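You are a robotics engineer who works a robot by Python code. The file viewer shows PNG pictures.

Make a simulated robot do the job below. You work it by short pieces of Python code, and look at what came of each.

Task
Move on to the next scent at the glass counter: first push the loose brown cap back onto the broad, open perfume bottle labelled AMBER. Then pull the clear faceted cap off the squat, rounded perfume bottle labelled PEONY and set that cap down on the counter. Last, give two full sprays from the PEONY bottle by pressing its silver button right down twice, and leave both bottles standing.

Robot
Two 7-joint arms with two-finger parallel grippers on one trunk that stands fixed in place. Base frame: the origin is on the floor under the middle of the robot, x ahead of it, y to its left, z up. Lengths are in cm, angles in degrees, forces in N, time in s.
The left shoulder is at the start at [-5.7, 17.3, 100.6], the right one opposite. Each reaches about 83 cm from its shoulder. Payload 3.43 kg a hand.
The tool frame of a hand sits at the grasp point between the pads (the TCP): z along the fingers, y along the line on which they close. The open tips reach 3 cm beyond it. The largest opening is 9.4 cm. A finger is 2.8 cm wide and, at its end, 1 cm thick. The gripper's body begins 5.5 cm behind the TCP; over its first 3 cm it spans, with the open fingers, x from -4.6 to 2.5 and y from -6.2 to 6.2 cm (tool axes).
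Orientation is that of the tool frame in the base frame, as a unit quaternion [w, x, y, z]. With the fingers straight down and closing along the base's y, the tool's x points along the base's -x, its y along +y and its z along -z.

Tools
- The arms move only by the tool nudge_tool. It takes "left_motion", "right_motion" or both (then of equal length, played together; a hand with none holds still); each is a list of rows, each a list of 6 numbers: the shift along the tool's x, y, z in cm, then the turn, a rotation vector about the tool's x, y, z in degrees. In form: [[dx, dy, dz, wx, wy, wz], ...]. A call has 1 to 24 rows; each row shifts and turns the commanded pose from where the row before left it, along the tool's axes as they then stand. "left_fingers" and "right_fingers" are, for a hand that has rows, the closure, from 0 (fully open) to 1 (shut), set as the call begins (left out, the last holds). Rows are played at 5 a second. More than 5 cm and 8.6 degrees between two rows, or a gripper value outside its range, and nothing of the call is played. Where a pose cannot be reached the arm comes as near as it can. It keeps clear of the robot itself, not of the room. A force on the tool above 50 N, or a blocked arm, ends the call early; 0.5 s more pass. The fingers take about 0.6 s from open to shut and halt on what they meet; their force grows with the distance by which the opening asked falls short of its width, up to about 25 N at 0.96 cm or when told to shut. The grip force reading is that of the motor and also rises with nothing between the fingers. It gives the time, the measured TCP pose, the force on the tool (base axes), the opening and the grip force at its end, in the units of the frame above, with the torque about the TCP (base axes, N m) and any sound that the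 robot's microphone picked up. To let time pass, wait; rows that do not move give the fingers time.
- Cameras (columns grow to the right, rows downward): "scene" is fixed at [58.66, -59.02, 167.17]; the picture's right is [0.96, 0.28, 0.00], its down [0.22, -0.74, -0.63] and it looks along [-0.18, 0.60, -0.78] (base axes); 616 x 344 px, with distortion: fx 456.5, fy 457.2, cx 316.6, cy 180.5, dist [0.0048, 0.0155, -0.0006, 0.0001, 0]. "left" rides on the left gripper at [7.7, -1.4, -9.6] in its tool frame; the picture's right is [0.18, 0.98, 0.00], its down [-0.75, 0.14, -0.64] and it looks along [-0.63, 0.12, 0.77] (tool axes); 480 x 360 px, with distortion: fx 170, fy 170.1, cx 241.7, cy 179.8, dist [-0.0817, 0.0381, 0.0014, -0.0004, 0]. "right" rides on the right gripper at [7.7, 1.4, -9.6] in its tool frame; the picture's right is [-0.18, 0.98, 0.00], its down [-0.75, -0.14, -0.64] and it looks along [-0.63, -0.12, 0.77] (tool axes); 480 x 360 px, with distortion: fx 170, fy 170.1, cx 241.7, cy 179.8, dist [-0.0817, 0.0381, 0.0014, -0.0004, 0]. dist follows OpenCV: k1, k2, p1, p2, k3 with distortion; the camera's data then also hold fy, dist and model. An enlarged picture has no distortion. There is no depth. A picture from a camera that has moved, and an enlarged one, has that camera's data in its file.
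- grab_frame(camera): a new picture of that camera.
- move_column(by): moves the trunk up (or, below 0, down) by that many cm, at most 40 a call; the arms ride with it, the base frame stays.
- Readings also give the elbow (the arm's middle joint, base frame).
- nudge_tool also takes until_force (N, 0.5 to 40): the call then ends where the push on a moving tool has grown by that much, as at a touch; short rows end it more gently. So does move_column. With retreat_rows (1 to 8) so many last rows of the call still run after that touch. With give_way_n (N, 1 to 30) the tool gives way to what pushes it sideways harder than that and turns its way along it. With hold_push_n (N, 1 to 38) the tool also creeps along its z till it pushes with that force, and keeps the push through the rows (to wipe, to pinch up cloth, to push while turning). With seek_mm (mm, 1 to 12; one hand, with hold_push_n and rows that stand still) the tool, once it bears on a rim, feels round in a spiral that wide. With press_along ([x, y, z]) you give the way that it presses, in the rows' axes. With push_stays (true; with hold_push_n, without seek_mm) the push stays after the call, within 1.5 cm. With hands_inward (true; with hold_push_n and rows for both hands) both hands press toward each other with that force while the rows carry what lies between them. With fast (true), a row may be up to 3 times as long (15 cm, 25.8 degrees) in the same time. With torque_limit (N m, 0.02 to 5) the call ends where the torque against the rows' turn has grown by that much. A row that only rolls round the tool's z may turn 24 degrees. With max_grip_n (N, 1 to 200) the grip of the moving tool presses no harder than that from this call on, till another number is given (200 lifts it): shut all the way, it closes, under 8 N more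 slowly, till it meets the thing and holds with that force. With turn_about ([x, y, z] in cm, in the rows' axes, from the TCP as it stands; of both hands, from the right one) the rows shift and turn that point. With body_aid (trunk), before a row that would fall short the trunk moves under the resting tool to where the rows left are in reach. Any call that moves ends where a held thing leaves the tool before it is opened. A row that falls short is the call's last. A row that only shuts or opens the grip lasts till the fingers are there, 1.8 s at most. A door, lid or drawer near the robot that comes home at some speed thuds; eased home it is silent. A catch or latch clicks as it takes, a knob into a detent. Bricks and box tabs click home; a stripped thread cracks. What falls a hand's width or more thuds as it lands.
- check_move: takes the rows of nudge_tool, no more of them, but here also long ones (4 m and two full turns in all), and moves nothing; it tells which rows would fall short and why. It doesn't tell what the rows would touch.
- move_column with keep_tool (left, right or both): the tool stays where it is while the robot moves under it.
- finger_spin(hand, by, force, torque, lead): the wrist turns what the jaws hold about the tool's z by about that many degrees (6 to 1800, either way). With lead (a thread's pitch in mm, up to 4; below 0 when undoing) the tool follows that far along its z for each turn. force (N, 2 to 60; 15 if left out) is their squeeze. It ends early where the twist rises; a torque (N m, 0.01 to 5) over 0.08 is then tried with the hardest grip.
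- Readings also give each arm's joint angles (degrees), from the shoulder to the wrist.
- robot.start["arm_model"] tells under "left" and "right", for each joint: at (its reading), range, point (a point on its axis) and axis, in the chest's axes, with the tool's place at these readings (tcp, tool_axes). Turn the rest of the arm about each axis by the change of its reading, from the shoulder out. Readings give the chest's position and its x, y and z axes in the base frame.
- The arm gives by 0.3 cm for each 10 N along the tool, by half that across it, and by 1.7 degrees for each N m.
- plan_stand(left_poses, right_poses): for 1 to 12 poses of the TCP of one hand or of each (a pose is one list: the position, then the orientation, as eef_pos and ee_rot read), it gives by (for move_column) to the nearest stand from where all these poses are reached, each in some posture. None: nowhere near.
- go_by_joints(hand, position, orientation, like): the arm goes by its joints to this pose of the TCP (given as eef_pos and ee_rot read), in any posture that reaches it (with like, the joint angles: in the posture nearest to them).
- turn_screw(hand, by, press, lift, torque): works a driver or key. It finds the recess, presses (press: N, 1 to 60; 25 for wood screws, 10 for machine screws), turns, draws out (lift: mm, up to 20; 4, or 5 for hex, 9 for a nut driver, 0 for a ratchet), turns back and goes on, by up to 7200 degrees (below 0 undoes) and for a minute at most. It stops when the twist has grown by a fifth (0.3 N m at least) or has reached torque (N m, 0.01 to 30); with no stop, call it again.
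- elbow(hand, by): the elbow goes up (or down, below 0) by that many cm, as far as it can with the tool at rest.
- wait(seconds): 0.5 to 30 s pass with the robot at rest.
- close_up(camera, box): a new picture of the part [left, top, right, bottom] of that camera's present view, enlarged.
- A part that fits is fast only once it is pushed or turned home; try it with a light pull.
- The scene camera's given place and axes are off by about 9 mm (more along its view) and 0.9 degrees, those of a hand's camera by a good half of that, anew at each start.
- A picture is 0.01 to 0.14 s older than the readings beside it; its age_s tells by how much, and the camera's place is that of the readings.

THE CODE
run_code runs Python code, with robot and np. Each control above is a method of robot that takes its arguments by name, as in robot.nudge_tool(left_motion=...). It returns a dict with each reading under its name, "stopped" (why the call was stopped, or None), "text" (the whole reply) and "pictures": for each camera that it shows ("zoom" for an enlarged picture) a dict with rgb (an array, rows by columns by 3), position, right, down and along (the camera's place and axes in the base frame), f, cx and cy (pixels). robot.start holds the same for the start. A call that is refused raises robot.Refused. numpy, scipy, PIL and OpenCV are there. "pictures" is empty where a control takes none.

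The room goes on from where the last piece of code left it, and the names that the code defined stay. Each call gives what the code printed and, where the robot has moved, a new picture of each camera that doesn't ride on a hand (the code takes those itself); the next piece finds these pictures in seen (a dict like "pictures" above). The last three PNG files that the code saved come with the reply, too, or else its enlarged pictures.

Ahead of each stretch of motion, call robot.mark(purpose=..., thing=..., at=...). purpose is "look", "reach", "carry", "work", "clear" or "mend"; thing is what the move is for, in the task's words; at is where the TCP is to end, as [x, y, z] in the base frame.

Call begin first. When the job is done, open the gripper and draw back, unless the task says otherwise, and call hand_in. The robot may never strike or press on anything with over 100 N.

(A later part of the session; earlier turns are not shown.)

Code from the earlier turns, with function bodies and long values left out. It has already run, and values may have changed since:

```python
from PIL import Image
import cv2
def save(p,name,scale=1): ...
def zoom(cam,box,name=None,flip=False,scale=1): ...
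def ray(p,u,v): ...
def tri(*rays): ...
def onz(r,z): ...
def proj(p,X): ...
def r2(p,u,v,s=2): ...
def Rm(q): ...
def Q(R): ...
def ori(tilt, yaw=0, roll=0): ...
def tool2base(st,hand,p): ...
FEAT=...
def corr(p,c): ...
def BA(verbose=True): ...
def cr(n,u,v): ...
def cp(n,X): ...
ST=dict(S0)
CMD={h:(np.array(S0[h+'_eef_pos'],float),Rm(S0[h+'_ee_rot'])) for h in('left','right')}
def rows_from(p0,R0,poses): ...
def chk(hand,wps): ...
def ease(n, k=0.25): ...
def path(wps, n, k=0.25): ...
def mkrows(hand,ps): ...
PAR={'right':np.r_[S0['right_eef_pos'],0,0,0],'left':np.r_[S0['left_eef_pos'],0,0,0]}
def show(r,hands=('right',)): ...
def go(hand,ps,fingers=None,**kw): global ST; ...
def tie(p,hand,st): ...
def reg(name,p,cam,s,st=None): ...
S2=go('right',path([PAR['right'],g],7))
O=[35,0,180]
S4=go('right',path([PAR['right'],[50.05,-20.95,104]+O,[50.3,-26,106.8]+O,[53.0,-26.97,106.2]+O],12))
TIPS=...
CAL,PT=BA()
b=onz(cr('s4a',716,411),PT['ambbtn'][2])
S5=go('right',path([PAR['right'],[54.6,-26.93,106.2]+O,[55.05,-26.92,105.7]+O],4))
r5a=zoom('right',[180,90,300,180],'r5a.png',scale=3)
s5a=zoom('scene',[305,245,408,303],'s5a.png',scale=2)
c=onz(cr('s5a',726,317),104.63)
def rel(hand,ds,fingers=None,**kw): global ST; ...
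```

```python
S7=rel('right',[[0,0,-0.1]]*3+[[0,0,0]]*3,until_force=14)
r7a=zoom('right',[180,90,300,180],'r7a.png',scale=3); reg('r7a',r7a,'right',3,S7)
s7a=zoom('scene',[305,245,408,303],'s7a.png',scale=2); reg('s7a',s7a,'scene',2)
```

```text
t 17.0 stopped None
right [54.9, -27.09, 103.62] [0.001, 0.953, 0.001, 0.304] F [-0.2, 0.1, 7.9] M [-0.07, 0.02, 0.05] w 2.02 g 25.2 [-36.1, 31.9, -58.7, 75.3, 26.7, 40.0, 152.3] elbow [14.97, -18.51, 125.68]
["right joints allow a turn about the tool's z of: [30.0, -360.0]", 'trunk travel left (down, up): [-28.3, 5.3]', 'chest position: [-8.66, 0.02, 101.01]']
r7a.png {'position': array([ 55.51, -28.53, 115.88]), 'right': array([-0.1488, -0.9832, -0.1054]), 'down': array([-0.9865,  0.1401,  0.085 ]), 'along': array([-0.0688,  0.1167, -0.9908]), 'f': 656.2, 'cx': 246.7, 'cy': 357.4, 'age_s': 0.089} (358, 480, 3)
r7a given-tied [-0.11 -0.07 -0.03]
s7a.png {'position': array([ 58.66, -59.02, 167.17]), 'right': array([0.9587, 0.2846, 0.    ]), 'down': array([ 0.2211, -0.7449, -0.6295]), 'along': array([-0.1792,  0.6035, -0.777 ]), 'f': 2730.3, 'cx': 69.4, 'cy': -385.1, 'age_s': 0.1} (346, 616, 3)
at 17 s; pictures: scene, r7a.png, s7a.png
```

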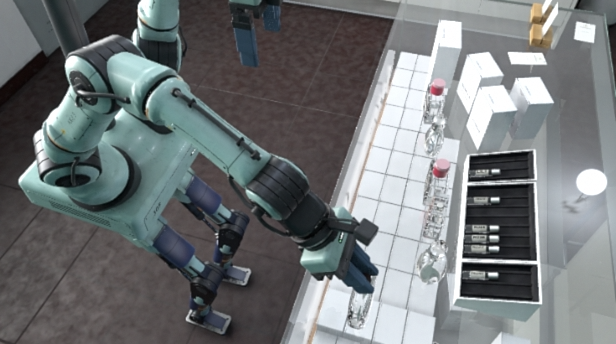

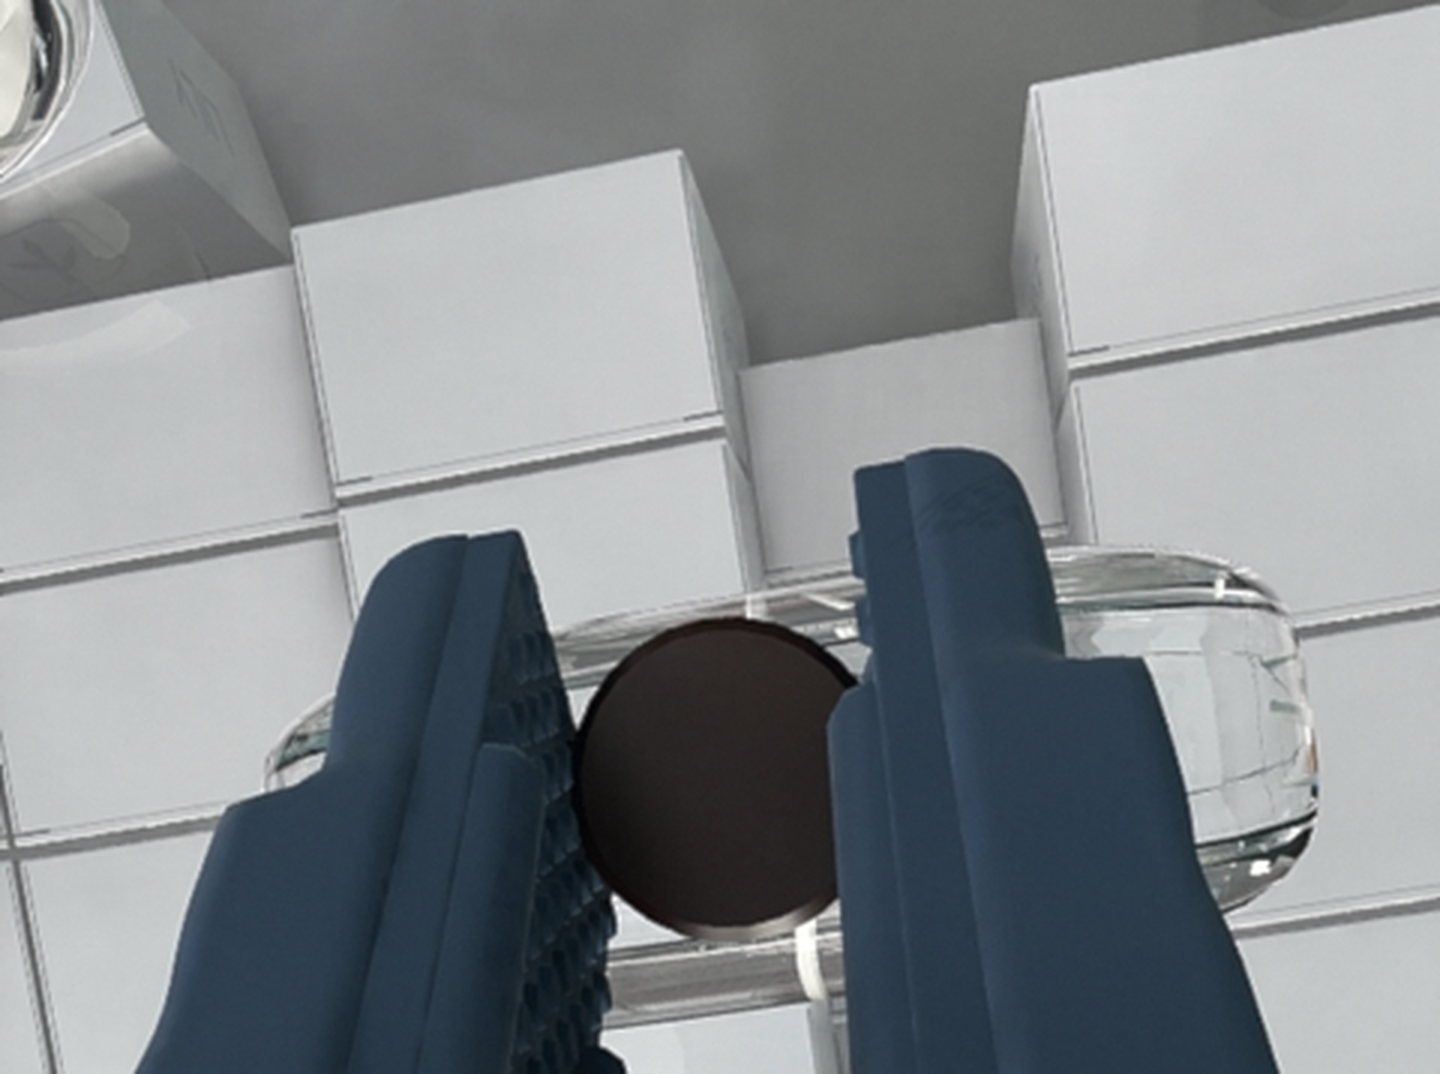

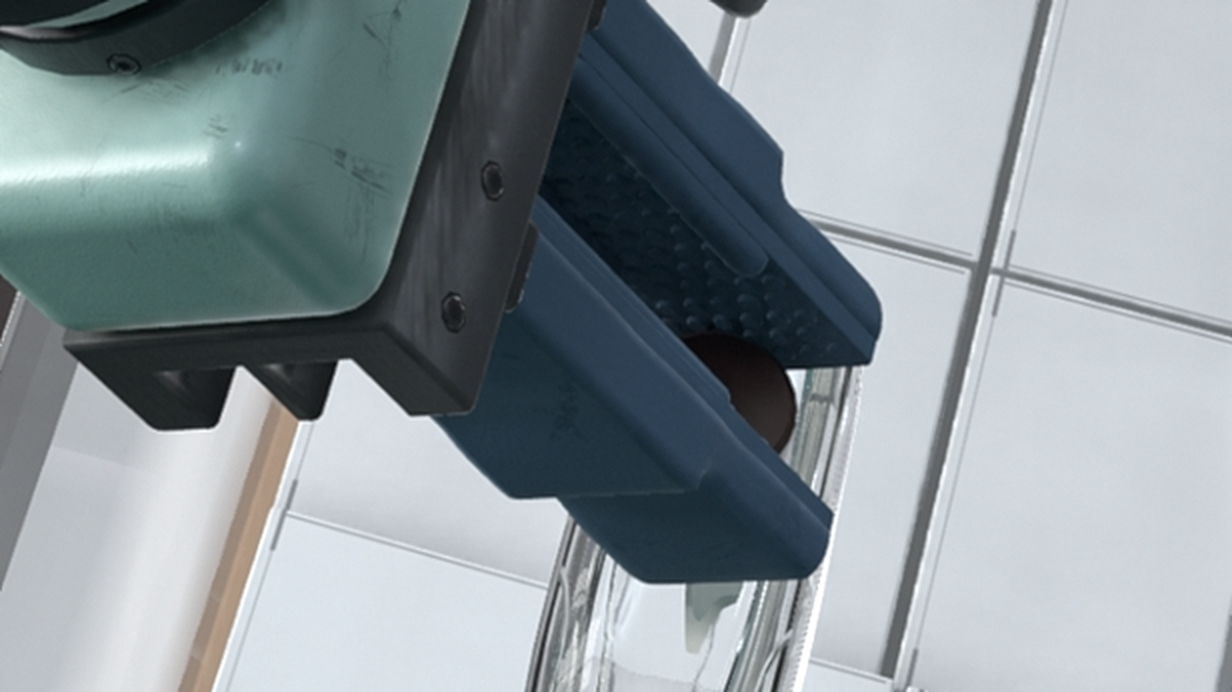

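```python
S8=rel('right',[[0,0,0.15]]*3+[[0,0,0]]*4)
r8a=zoom('right',[180,90,300,180],'r8a.png',scale=2)
```

```text
t 18.5 stopped None
right [54.96, -27.11, 103.63] [0.001, 0.954, -0.001, 0.301] F [0.0, 0.1, -2.2] M [-0.03, 0.01, -0.02] w 2.02 g 24.7 [-36.0, 32.1, -58.8, 74.8, 26.6, 40.6, 152.6] elbow [15.05, -17.99, 125.84]
["right joints allow a turn about the tool's z of: [30.0, -360.0]", 'trunk travel left (down, up): [-28.3, 5.3]', 'chest position: [-8.6, -0.01, 101.02]']
r8a.png {'position': array([ 55.73, -28.53, 115.85]), 'right': array([-0.1529, -0.9827, -0.1052]), 'down': array([-0.9854,  0.1435,  0.0915]), 'along': array([-0.0748,  0.1177, -0.9902]), 'f': 656.2, 'cx': 246.7, 'cy': 357.4, 'age_s': 0.09} (358, 480, 3)
at 19 s; pictures: scene, r8a.png
```

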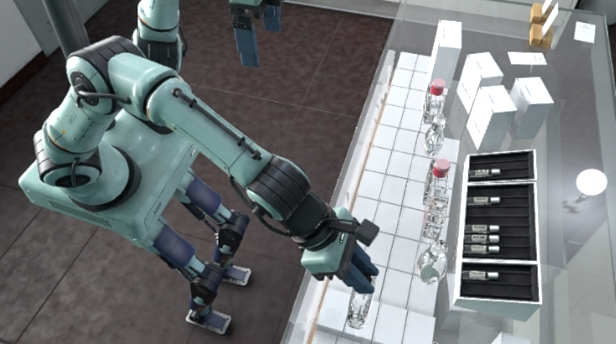

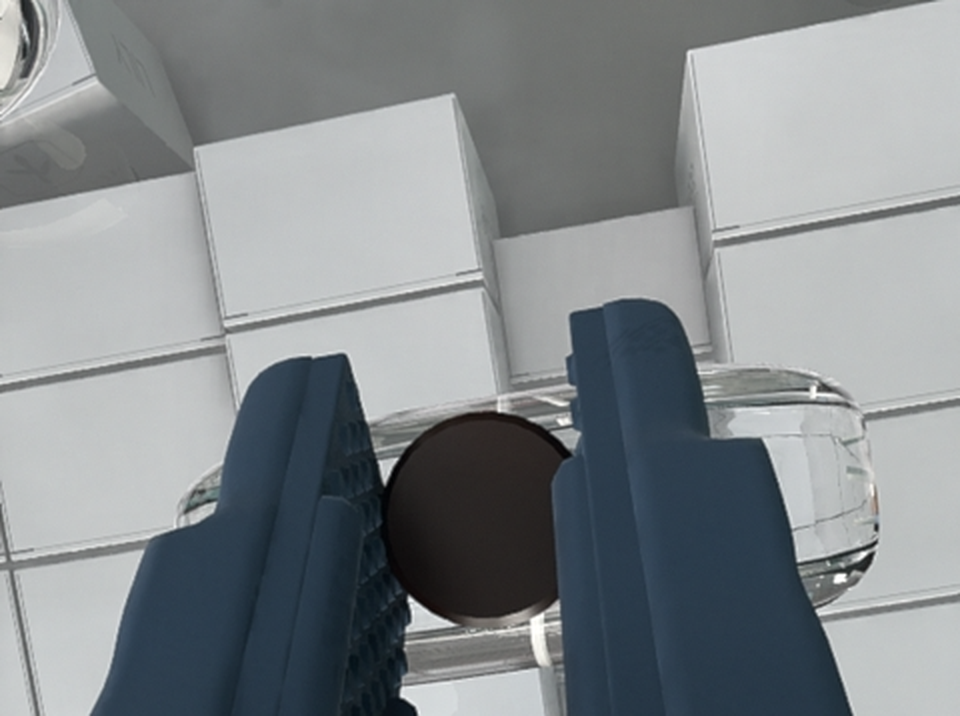

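```python
PAR['right']=np.array([55.05,-26.92,103.48]+O); CMD['right']=(PAR['right'][:3].copy(),ori(*O))
def B_(x0,x1,y0,y1,z0,z1): return (np.array([x0,y0,z0],float),np.array([x1,y1,z1],float))
def handboxes(w):
    g=w/2; b=[]
    for s in (1,-1):
        ys=lambda a,c:(min(s*a,s*c),max(s*a,s*c))
        b+=[B_(-1.4,1.4,*ys(g,g+1.1),0,3),B_(-1.5,1.5,*ys(g,g+1.7),-5.5,0),B_(-1.7,1.7,*ys(g-.3,g+1.6),-7.8,-4.5)]
    b+=[B_(-2.5,2.5,-4.6,4.6,-8.7,-5.8),B_(-4.6,-2,-2,2,-11.5,-6.3),B_(-3,3,-4.6,4.6,-12.2,-8.7),B_(-3.8,3.8,-3.8,3.8,-17,-12),B_(-4.3,4.3,-5,5,-25,-17),B_(5.5,9.8,-2.5,2.5,-13.5,-9),B_(3,6,-1,1,-14,-11)]
    return b
def samp(bs,d=0.7):
    P=[]
    for lo,hi in bs:
        g=np.stack(np.meshgrid(*[np.linspace(lo[i],hi[i],max(2,int((hi[i]-lo[i])/d)+1)) for i in range(3)]),-1).reshape(-1,3)
        P.append(g[((np.abs(g-lo)<1e-6)|(np.abs(g-hi)<1e-6)).any(1)])
    return np.vstack(P)
def sd(P,bs):
    m=1e9
    for lo,hi in bs:
        q=np.maximum(lo-P,P-hi); m=min(m,(np.linalg.norm(np.maximum(q,0),axis=1)+np.minimum(q.max(1),0)).min())
    return round(float(m),1)
OBS={'counter':[B_(44.7,100,-70,60,80,91.8)],'amber':[B_(54.2,57.5,-31.8,-22.2,91,99.9),B_(54.8,56.9,-28.1,-25.9,99,102.3)],'lily':[B_(64.0,67.2,-10.3,-5,91,100.2)],'rose':[B_(63,66.2,-3,4,91,99.5),B_(63.2,66,-1,1.8,99,101.6)],'tray':[B_(70.7,84,-22.3,11,91,95.6),B_(76,84,-22.3,11,91,98.5)],'cedar':[B_(66.5,71.5,-39.5,-32.5,91,103)]}
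_SP={}
def hp(w,par):
    if w not in _SP: _SP[w]=samp(handboxes(w))
    return _SP[w]@ori(*par[3:]).T+np.array(par[:3])
def clear(par,w): P=hp(w,par); return {k:sd(P,v) for k,v in OBS.items()}
def hh(pl,wl,pr,wr): return sd((hp(wl,pl)-np.array(pr[:3]))@ori(*pr[3:]),handboxes(wr))
def at(c,t,y,r,dz,dx=0): R=ori(t,y,r); return list(np.array(c)-dz*R[:,2]-dx*R[:,0])+[t,y,r]
PC=[66.3,-17.4]
for t in (75,80,85):
    for y in (-10,-15,-20,-25,-30):
        pl=at(PC+[94.7],t,y,-180,1.5)
        print(t,y,clear(pl,8.4),chk('left',[[35,1,118,20,-5,-60],[40,-2,112,45,-12,-120],[48,-8,102,t,y,-180],pl])[:70])
pl=at(PC+[94.7],80,-20,-180,1.5)
for t in (50,55,60):
    for y in (10,20,30,40):
        pr=at(PC+[100.3],t,y,180,1.7); pu=at(PC+[103.8],t,y,180,1.7)
        print('R',t,y,hh(pl,6.6,pr,5.5),clear(pr,5.5),chk('right',[[55,-27,108]+O,pu,pr,pu])[:110])
```

```text
75 -10 {'counter': 0.5, 'amber': 0.5, 'lily': 0.7, 'rose': 7.7, 'tray': 1.7, 'cedar': 9.6} every row is in reach
75 -15 {'counter': 0.5, 'amber': 1.0, 'lily': 0.4, 'rose': 7.2, 'tray': 1.3, 'cedar': 9.5} every row is in reach
75 -20 {'counter': 0.5, 'amber': 1.6, 'lily': 0.0, 'rose': 6.6, 'tray': 0.9, 'cedar': 9.5} every row is in reach
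75 -25 {'counter': 0.5, 'amber': 2.2, 'lily': -0.3, 'rose': 5.9, 'tray': 0.5, 'cedar': 9.6} every row is in reach
75 -30 {'counter': 0.5, 'amber': 2.7, 'lily': -0.6, 'rose': 5.1, 'tray': 0.2, 'cedar': 9.7} every row is in reach
80 -10 {'counter': -0.3, 'amber': 0.5, 'lily': 0.7, 'rose': 7.7, 'tray': 1.8, 'cedar': 9.6} every row is in reach
80 -15 {'counter': -0.3, 'amber': 1.0, 'lily': 0.4, 'rose': 7.2, 'tray': 1.4, 'cedar': 9.5} every row is in reach
80 -20 {'counter': -0.3, 'amber': 1.6, 'lily': -0.0, 'rose': 6.6, 'tray': 1.0, 'cedar': 9.5} every row is in reach
80 -25 {'counter': -0.3, 'amber': 2.2, 'lily': -0.3, 'rose': 5.9, 'tray': 0.6, 'cedar': 9.6} every row is in reach
80 -30 {'counter': -0.3, 'amber': 2.7, 'lily': -0.6, 'rose': 5.1, 'tray': 0.3, 'cedar': 9.7} every row is in reach
85 -10 {'counter': -1.0, 'amber': 0.5, 'lily': 0.7, 'rose': 7.7, 'tray': 1.9, 'cedar': 9.6} every row is in reach
85 -15 {'counter': -1.0, 'amber': 1.0, 'lily': 0.4, 'rose': 7.2, 'tray': 1.5, 'cedar': 9.6} every row is in reach
85 -20 {'counter': -1.0, 'amber': 1.6, 'lily': -0.0, 'rose': 6.6, 'tray': 1.1, 'cedar': 9.6} every row is in reach
85 -25 {'counter': -1.0, 'amber': 2.2, 'lily': -0.3, 'rose': 5.9, 'tray': 0.8, 'cedar': 9.7} every row is in reach
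85 -30 {'counter': -1.0, 'amber': 2.7, 'lily': -0.6, 'rose': 5.1, 'tray': 0.4, 'cedar': 9.8} every row is in reach
R 50 10 -1.2 {'counter': 6.6, 'amber': 2.4, 'lily': 3.0, 'rose': 10.4, 'tray': 4.6, 'cedar': 10.5} every row is in reach
R 50 20 -0.7 {'counter': 6.6, 'amber': 2.2, 'lily': 2.9, 'rose': 10.2, 'tray': 4.1, 'cedar': 9.8} every row is in reach
R 50 30 0.4 {'counter': 6.6, 'amber': 2.0, 'lily': 2.8, 'rose': 10.2, 'tray': 3.7, 'cedar': 8.6} every row is in reach
R 50 40 1.6 {'counter': 6.6, 'amber': 2.0, 'lily': 3.0, 'rose': 10.3, 'tray': 3.4, 'cedar': 7.3} every row is in reach
R 55 10 -1.3 {'counter': 6.6, 'amber': 1.7, 'lily': 3.0, 'rose': 10.4, 'tray': 4.5, 'cedar': 10.5} every row is in reach
R 55 20 -0.8 {'counter': 6.6, 'amber': 1.4, 'lily': 2.9, 'rose': 10.2, 'tray': 4.0, 'cedar': 9.8} every row is in reach
R 55 30 0.4 {'counter': 6.6, 'amber': 1.1, 'lily': 2.9, 'rose': 10.2, 'tray': 3.6, 'cedar': 8.6} every row is in reach
R 55 40 1.6 {'counter': 6.6, 'amber': 1.0, 'lily': 3.0, 'rose': 10.3, 'tray': 3.3, 'cedar': 7.1} every row is in reach
R 60 10 -1.3 {'counter': 6.6, 'amber': 1.3, 'lily': 3.1, 'rose': 10.4, 'tray': 4.4, 'cedar': 10.5} every row is in reach
R 60 20 -0.8 {'counter': 6.6, 'amber': 0.8, 'lily': 2.9, 'rose': 10.3, 'tray': 3.9, 'cedar': 9.8} every row is in reach
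R 60 30 0.4 {'counter': 6.6, 'amber': 0.3, 'lily': 2.9, 'rose': 10.2, 'tray': 3.5, 'cedar': 8.6} every row is in reach
R 60 40 1.6 {'counter': 6.6, 'amber': 0.2, 'lily': 3.0, 'rose': 10.4, 'tray': 3.3, 'cedar': 7.1} every row is in reach
at 19 s; pictures: scene
```

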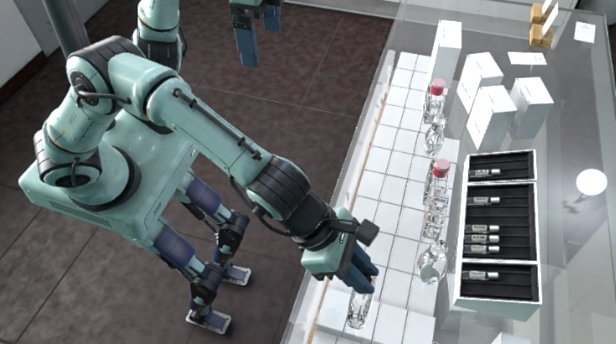

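```python
OR=[52,37,180]
hovR=at(PC+[103.0],*OR,4.7); print(np.round(hovR,2))
ps=path([PAR['right'],[54.5,-26.92,108.5]+O,[57,-25,108.5,44,18,180],hovR],12)
for p in ps: print(np.round(p,1),clear(p,5.5))
print(chk('right',ps+[at(PC+[100.3],*OR,1.7),at(PC+[103.3],*OR,1.7)]))
sH=zoom('scene',[230,140,410,290],'sH.png',scale=3); reg('sH',sH,'scene',3)
im=np.array(Image.open('sH.png'))
import itertools
for lo,hi in handboxes(2.0)[6:]:
    C=[np.array(c) for c in itertools.product(*zip(lo,hi))]
    for a,b in itertools.combinations(C,2):
        if (a!=b).sum()==1:
            cv2.line(im,tuple(cp('sH',tool2base(S8,'right',a)).astype(int).tolist()),tuple(cp('sH',tool2base(S8,'right',b)).astype(int).tolist()),(255,255,0),1)
Image.fromarray(im).save('sH2.png')
```

```text
[ 63.34 -19.63 105.89  52.    37.   180.  ]
[ 5.500e+01 -2.690e+01  1.041e+02  3.500e+01  1.000e-01  1.800e+02] {'counter': 9.0, 'amber': 0.9, 'lily': 14.3, 'rose': 20.9, 'tray': 14.6, 'cedar': 8.8}
[ 55.  -26.8 105.   35.3   0.7 180. ] {'counter': 9.9, 'amber': 1.5, 'lily': 14.4, 'rose': 21.0, 'tray': 15.1, 'cedar': 8.8}
[ 55.1 -26.7 106.   36.1   2.2 180. ] {'counter': 10.9, 'amber': 1.4, 'lily': 14.5, 'rose': 20.9, 'tray': 15.6, 'cedar': 8.7}
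[ 55.4 -26.3 106.8  37.2   4.6 180. ] {'counter': 11.7, 'amber': 1.5, 'lily': 14.3, 'rose': 20.7, 'tray': 15.9, 'cedar': 8.5}
[ 55.9 -25.9 107.3  38.7   7.7 180. ] {'counter': 12.2, 'amber': 1.8, 'lily': 13.9, 'rose': 20.2, 'tray': 15.9, 'cedar': 8.3}
[ 56.6 -25.3 107.5  40.5  11.4 180. ] {'counter': 12.6, 'amber': 2.3, 'lily': 13.2, 'rose': 19.6, 'tray': 15.8, 'cedar': 8.0}
[ 57.5 -24.5 107.6  42.5  15.6 180. ] {'counter': 12.7, 'amber': 3.1, 'lily': 12.4, 'rose': 18.7, 'tray': 14.9, 'cedar': 7.9}
[ 58.6 -23.6 107.5  44.7  20.3 180. ] {'counter': 12.6, 'amber': 4.1, 'lily': 11.3, 'rose': 17.6, 'tray': 13.8, 'cedar': 7.9}
[ 59.9 -22.6 107.2  46.9  25.3 180. ] {'counter': 12.3, 'amber': 5.0, 'lily': 10.0, 'rose': 16.3, 'tray': 12.2, 'cedar': 8.1}
[ 61.3 -21.3 106.7  49.3  30.6 180. ] {'counter': 11.9, 'amber': 5.0, 'lily': 8.4, 'rose': 14.8, 'tray': 10.3, 'cedar': 8.2}
[ 62.6 -20.3 106.2  51.   34.7 180. ] {'counter': 11.4, 'amber': 4.3, 'lily': 7.0, 'rose': 13.6, 'tray': 9.0, 'cedar': 8.5}
[ 63.3 -19.6 105.9  52.   37.  180. ] {'counter': 11.1, 'amber': 4.0, 'lily': 6.2, 'rose': 12.9, 'tray': 8.3, 'cedar': 8.7}
every row is in reach
sH.png {'position': array([ 58.66, -59.02, 167.17]), 'right': array([0.9587, 0.2846, 0.    ]), 'down': array([ 0.2211, -0.7449, -0.6295]), 'along': array([-0.1792,  0.6035, -0.777 ]), 'f': 1055.9, 'cx': 300.0, 'cy': 93.5, 'age_s': 0.101} (346, 616, 3)
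at 19 s; pictures: scene, sH.png, sH2.png
```

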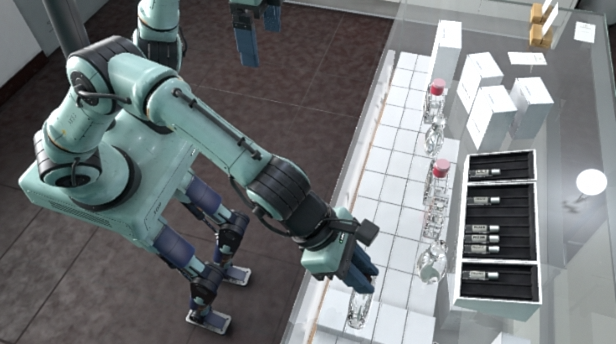

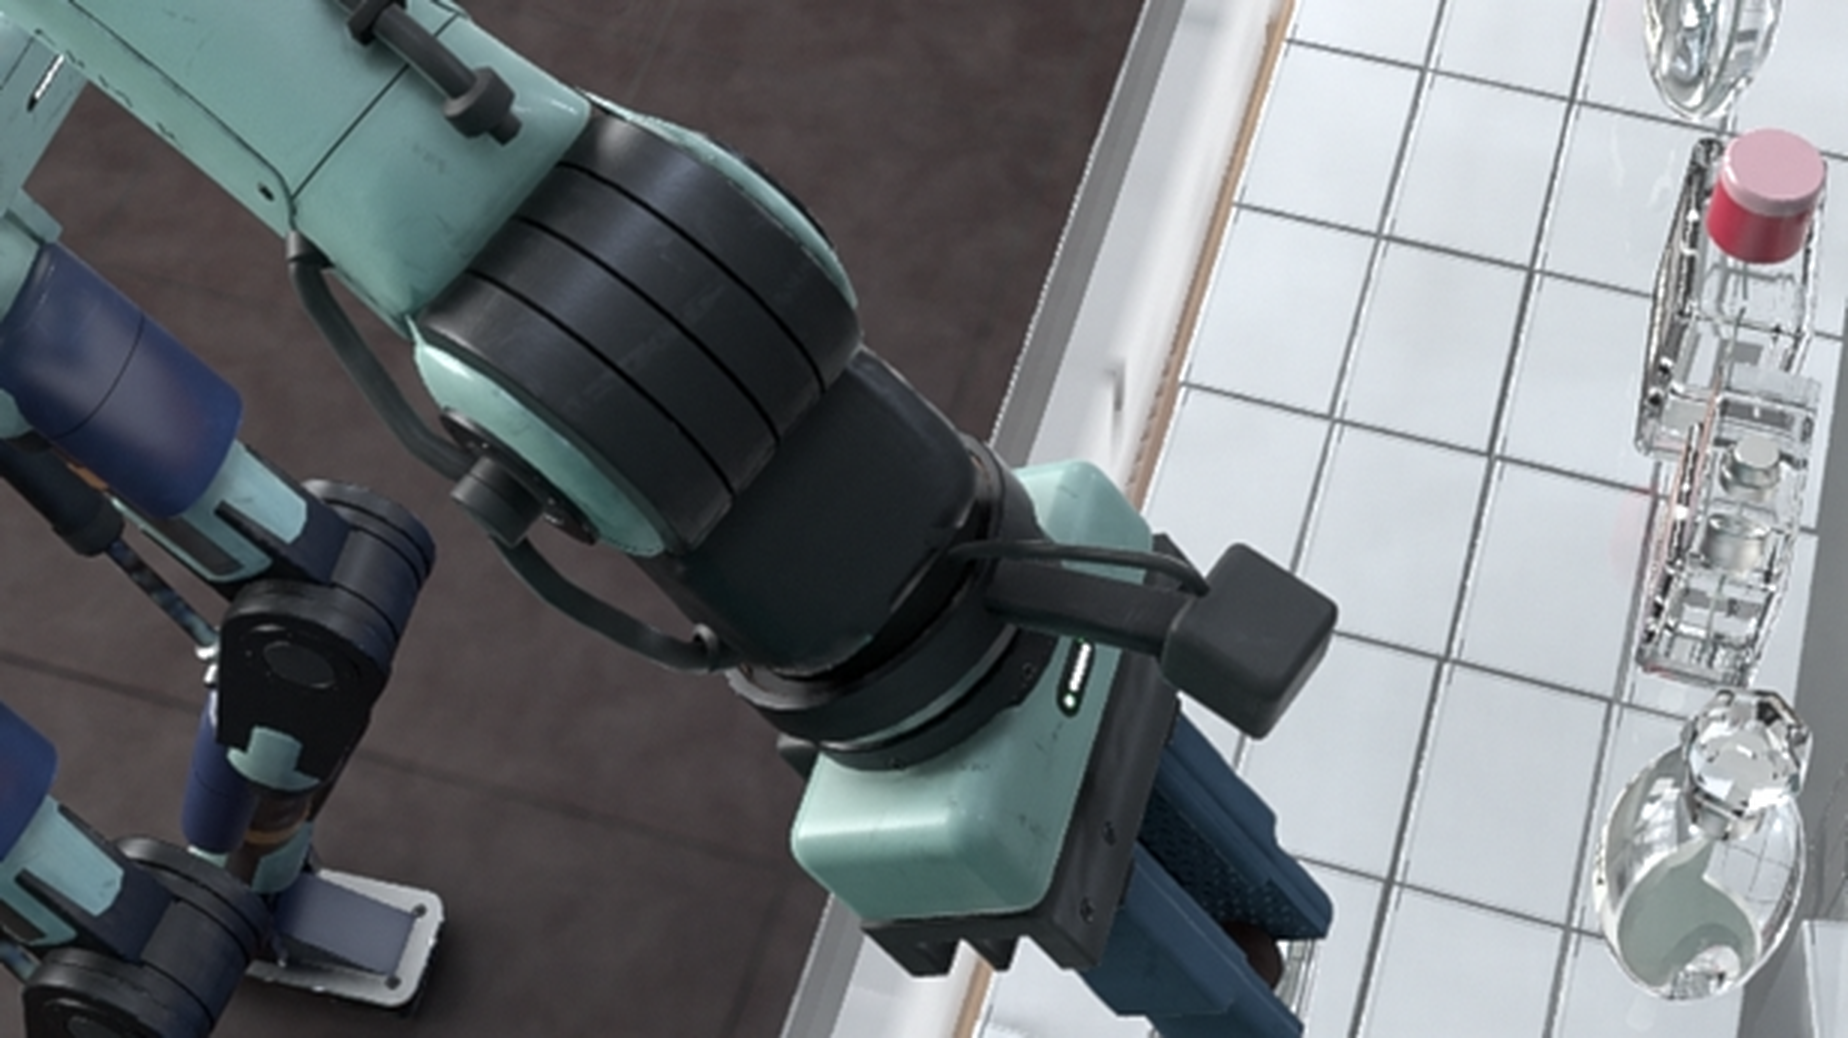

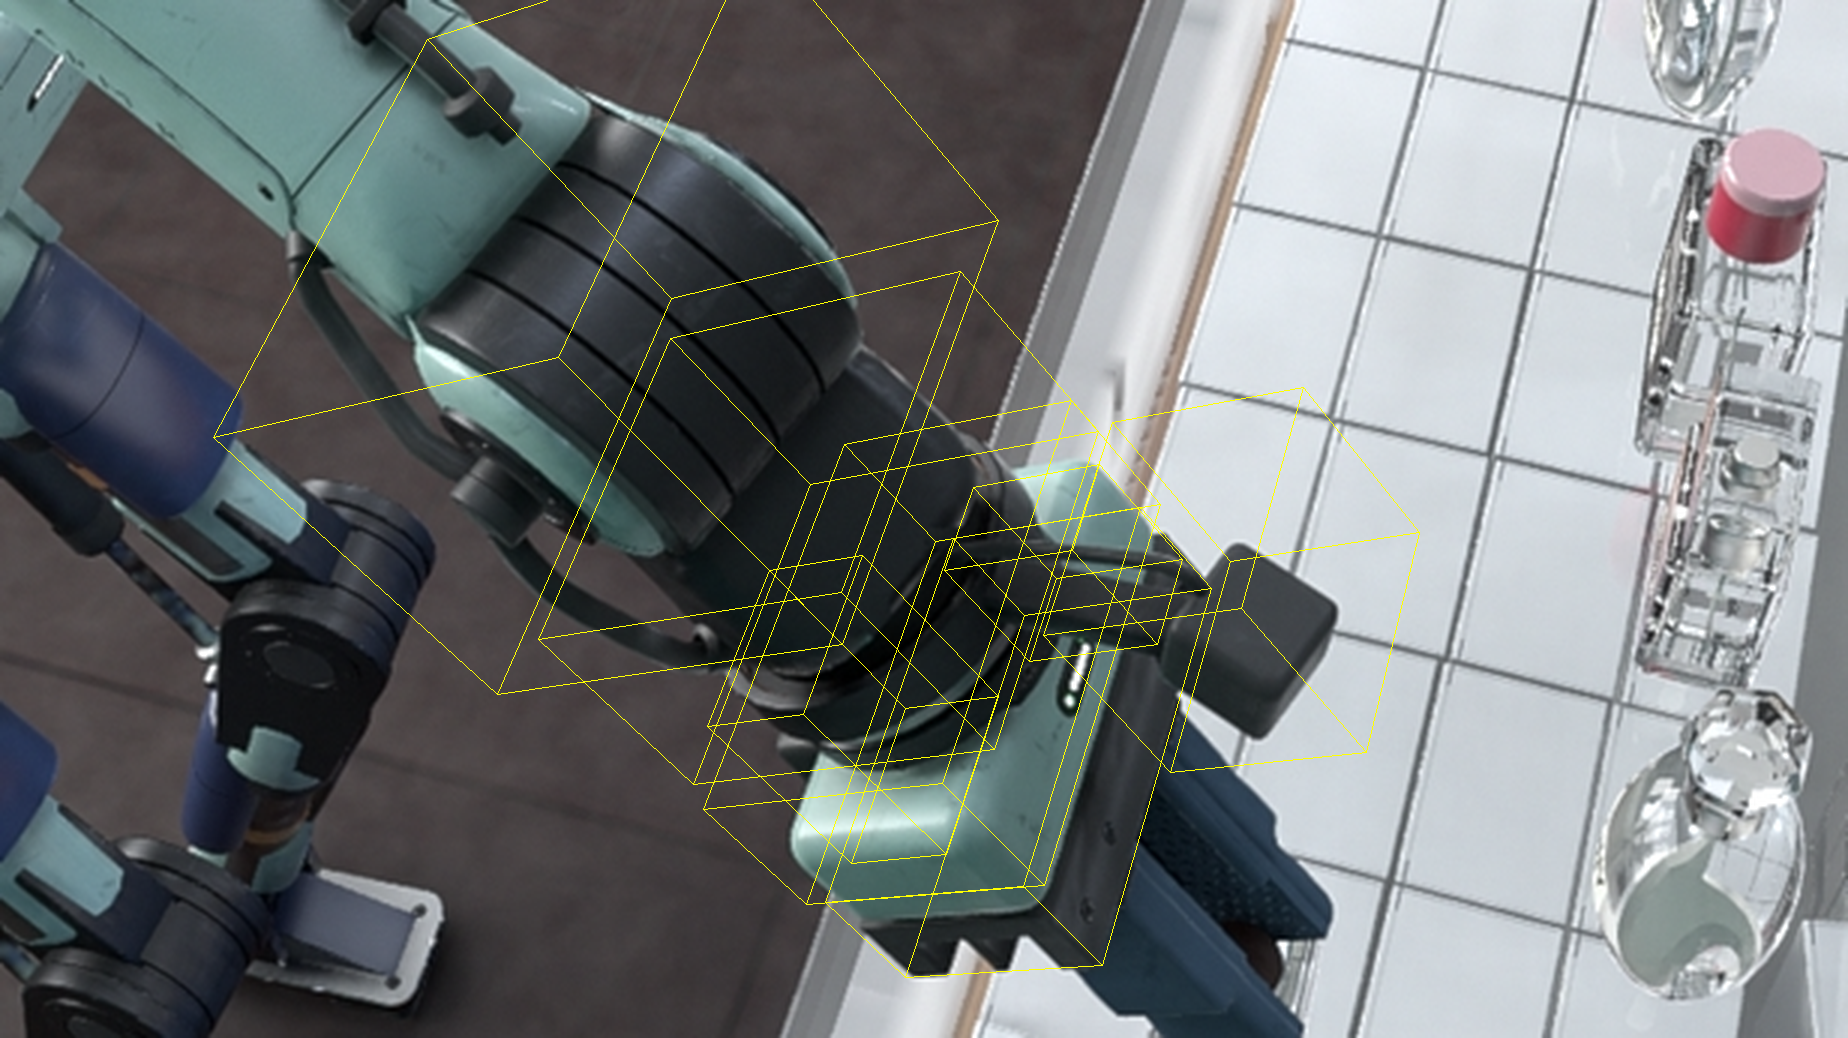

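```python
def chk2(L,R):
    try: return robot.check_move(left_motion=mkrows('left',L),right_motion=mkrows('right',R))['text']
    except robot.Refused as e: return 'REF '+str(e)
for ly in (-15,-19):
  for ry in (28,33,37):
    ORx=[52,ry,180]; pl=at(PC+[94.9],76,ly,-180,1.7,-0.4); h=at(PC+[103.0],*ORx,4.7)
    L=[PAR['left'],PAR['left'],[35,1,118,20,-5,-60],[40,-2,112,45,-12,-120],[48,-10,102,76,ly,-180],pl,pl,pl]
    R=[[55,-27,108]+O,h,h,h,h,h,at(PC+[100.3],*ORx,1.7),at(PC+[103.3],*ORx,1.7)]
    print(ly,ry,hh(pl,6.6,R[-2],5.5),chk2(L,R))
```

```text
-15 28 -0.8 every row is in reach
-15 33 -0.4 every row is in reach
-15 37 0.1 every row is in reach
-19 28 -0.4 every row is in reach
-19 33 0.1 every row is in reach
-19 37 0.6 every row is in reach
at 19 s; pictures: scene
```

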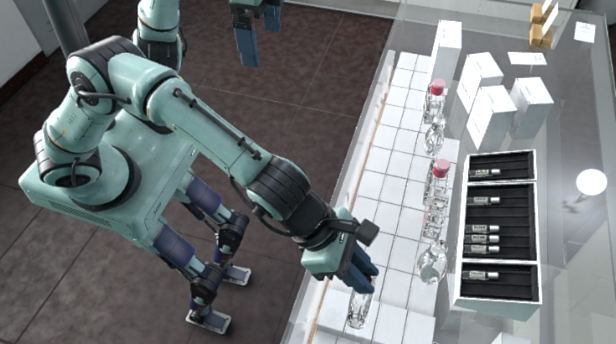

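```python
OR=[52,35,180]
hovR=at(PC+[103.0],*OR,4.7)
robot.mark(purpose='clear',thing='brown cap',at=[55.0,-26.9,106.0])
r=go('right',[PAR['right']],fingers=0.42)
robot.mark(purpose='reach',thing='clear faceted cap of the PEONY bottle',at=[float(v) for v in hovR[:3]])
ps=path([PAR['right'],[54.5,-26.92,108.5]+O,[57,-25,108.5,44,18,180],hovR],12)
S9=go('right',ps)
r9a=zoom('right',[180,80,300,170],'r9a.png',scale=3); reg('r9a',r9a,'right',3,S9)
R9=robot.grab_frame(camera='right')['pictures']['right']; save(R9,'R9.png',2); reg('R9',R9,'right',2,S9)
s9a=zoom('scene',[340,215,490,335],'s9a.png',scale=3); reg('s9a',s9a,'scene',3)
```

```text
t 19.1 stopped None
right [54.98, -27.13, 103.79] [0.0, 0.953, 0.0, 0.303] F [0.3, -0.2, -0.1] M [-0.01, 0.04, 0.01] w 5.42 g 0.1 [-36.0, 32.1, -58.9, 74.6, 26.6, 40.8, 152.7] elbow [14.77, -18.6, 125.39]
["right joints allow a turn about the tool's z of: [30.0, -360.0]", 'trunk travel left (down, up): [-28.3, 5.3]', 'chest position: [-8.61, 0.0, 101.02]']
err [-0.07 -0.21  0.31] [ 0.   -0.28 -0.  ]
t 22.0 stopped None
right [63.32, -19.44, 105.99] [-0.13, 0.858, 0.269, 0.418] F [0.1, -0.5, 0.1] M [0.0, -0.03, -0.02] w 5.42 g 0.1 [-10.5, 41.4, -29.8, 47.1, 47.6, 52.6, 114.1] elbow [20.65, -22.47, 118.73]
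["right joints allow a turn about the tool's z of: [60.0, -310.0]", 'trunk travel left (down, up): [-28.3, 5.3]', 'chest position: [-8.61, 0.0, 101.02]']
err [0.05 0.08 0.1 ] [-0.13  0.01 -0.24]
r9a.png {'position': array([ 61.72, -22.47, 118.1 ]), 'right': array([ 0.4682, -0.8719, -0.1437]), 'down': array([-0.8768, -0.4383, -0.1978]), 'along': array([ 0.1095,  0.2185, -0.9697]), 'f': 652.1, 'cx': 246.6, 'cy': 396.0, 'age_s': 0.092} (358, 480, 3)
r9a given-tied [-0.08 -0.3   0.13]
R9 given-tied [-0.08 -0.3   0.13]
s9a.png {'position': array([ 58.66, -59.02, 167.17]), 'right': array([0.9587, 0.2846, 0.    ]), 'down': array([ 0.2211, -0.7449, -0.6295]), 'along': array([-0.1792,  0.6035, -0.777 ]), 'f': 1320.4, 'cx': 23.6, 'cy': -99.7, 'age_s': 0.069} (346, 616, 3)
at 22 s; pictures: scene, r9a.png, R9.png, s9a.png
```

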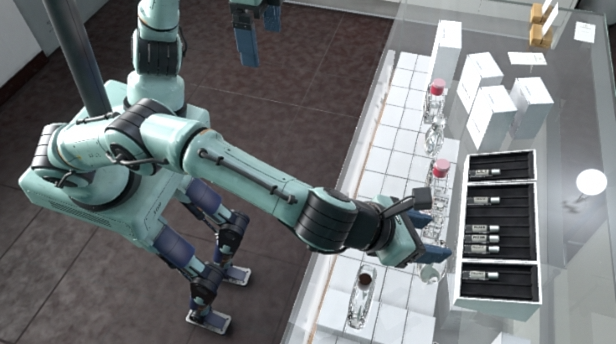

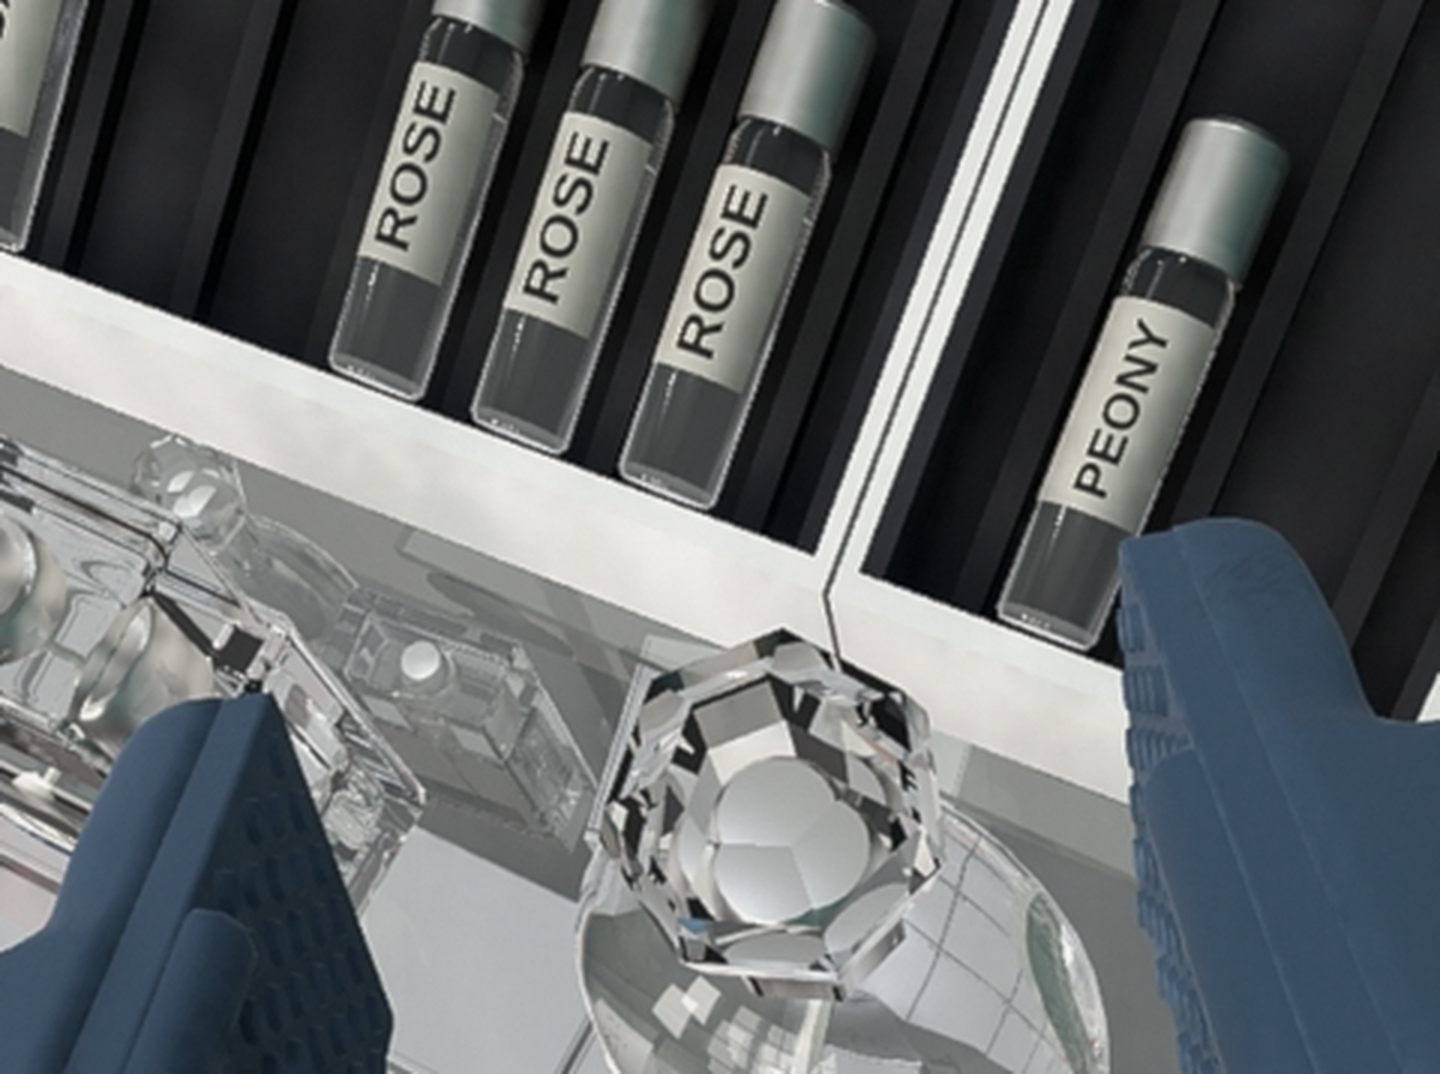

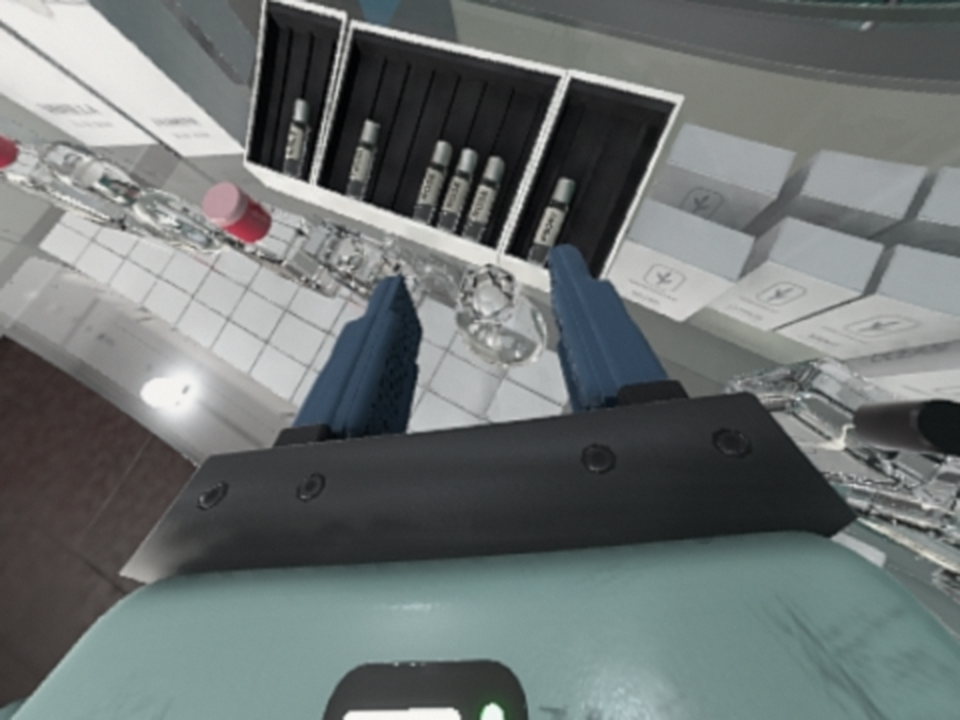

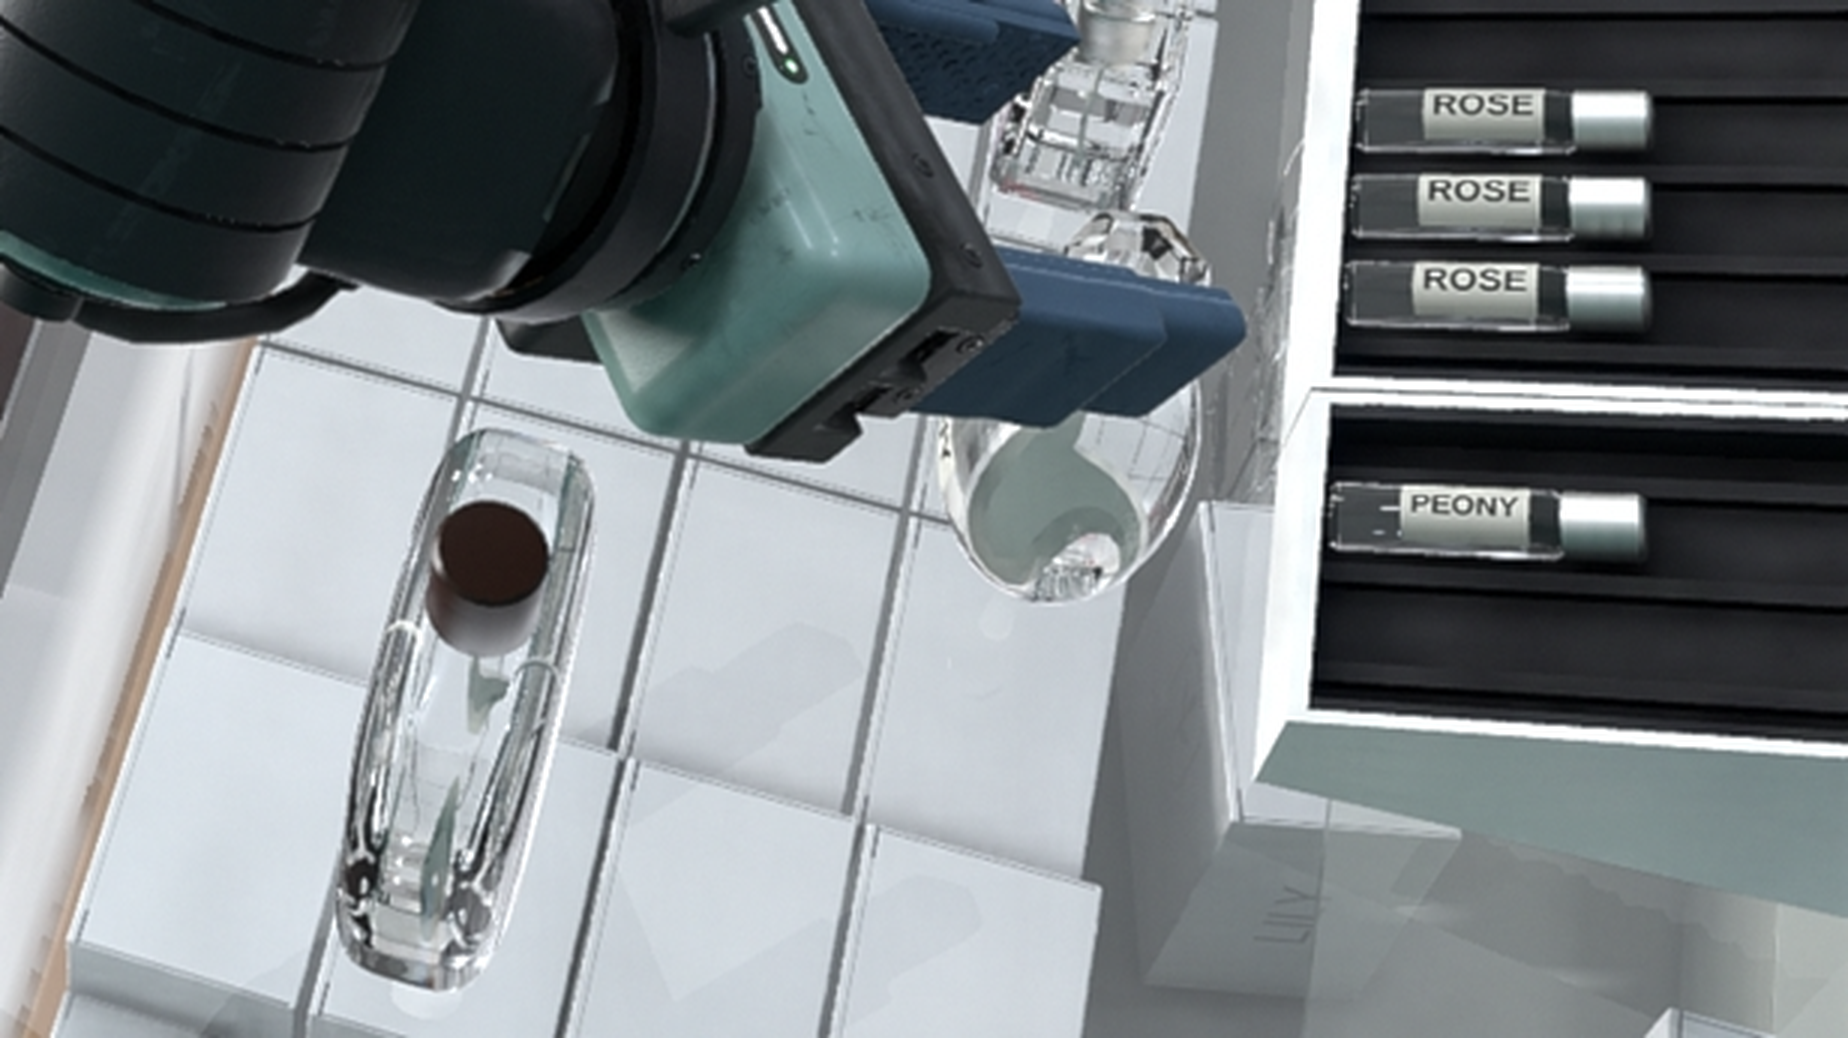

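```python
r9b=zoom('right',[170,110,290,200],'r9b.png',scale=3); reg('r9b',r9b,'right',3,S9)
FEAT['peocap']=[('r9a',767,805),('sP',638,225)]
FEAT['tray1']=[('r9a',859,573),('sP',891,364)]
FEAT['tray2']=[('r9a',815,555),('sP',894,328)]
CAL,PT=BA(False)
for k in ('peocap','tray1','tray2','captop','ambbtn'): print(k,PT[k].round(2),tri(*[cr(*f) for f in FEAT[k]]))
print(CAL)
```

```text
r9b.png {'position': array([ 61.72, -22.47, 118.1 ]), 'right': array([ 0.4682, -0.8719, -0.1437]), 'down': array([-0.8768, -0.4383, -0.1978]), 'along': array([ 0.1095,  0.2185, -0.9697]), 'f': 661.1, 'cx': 286.9, 'cy': 278.7, 'age_s': 0.092} (358, 480, 3)
r9b given-tied [-0.08 -0.3   0.13]
peocap [ 66.22 -17.37 100.5 ] (array([ 66.2 , -17.39, 100.54]), [0.05, 0.05])
tray1 [ 71.08 -15.26  94.85] (array([ 71.07, -15.27,  94.87]), [0.01, 0.01])
tray2 [ 71.02 -14.69  95.  ] (array([ 71.02, -14.7 ,  95.02]), [0.01, 0.01])
captop [ 50.81 -20.94  94.17] (array([ 50.81, -20.95,  94.17]), [0.03, 0.02, 0.02, 0.06])
ambbtn [ 55.77 -27.01 102.06] (array([ 55.76, -27.01, 102.05]), [0.02, 0.05, 0.03, 0.06, 0.01])
{'scene': array([-0.19191839,  0.58130269, -0.42350307, -0.44632431, -0.69541336,
        0.39856541]), 'left': array([ 0.34299281, -0.17932214,  0.30446416, -0.45019711,  0.04483403,
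        0.72348495]), 'right': array([ 0.12543974,  0.68513987,  0.71189222, -0.73295163,  0.04282707,
        0.29442848])}
at 22 s; pictures: r9b.png
```

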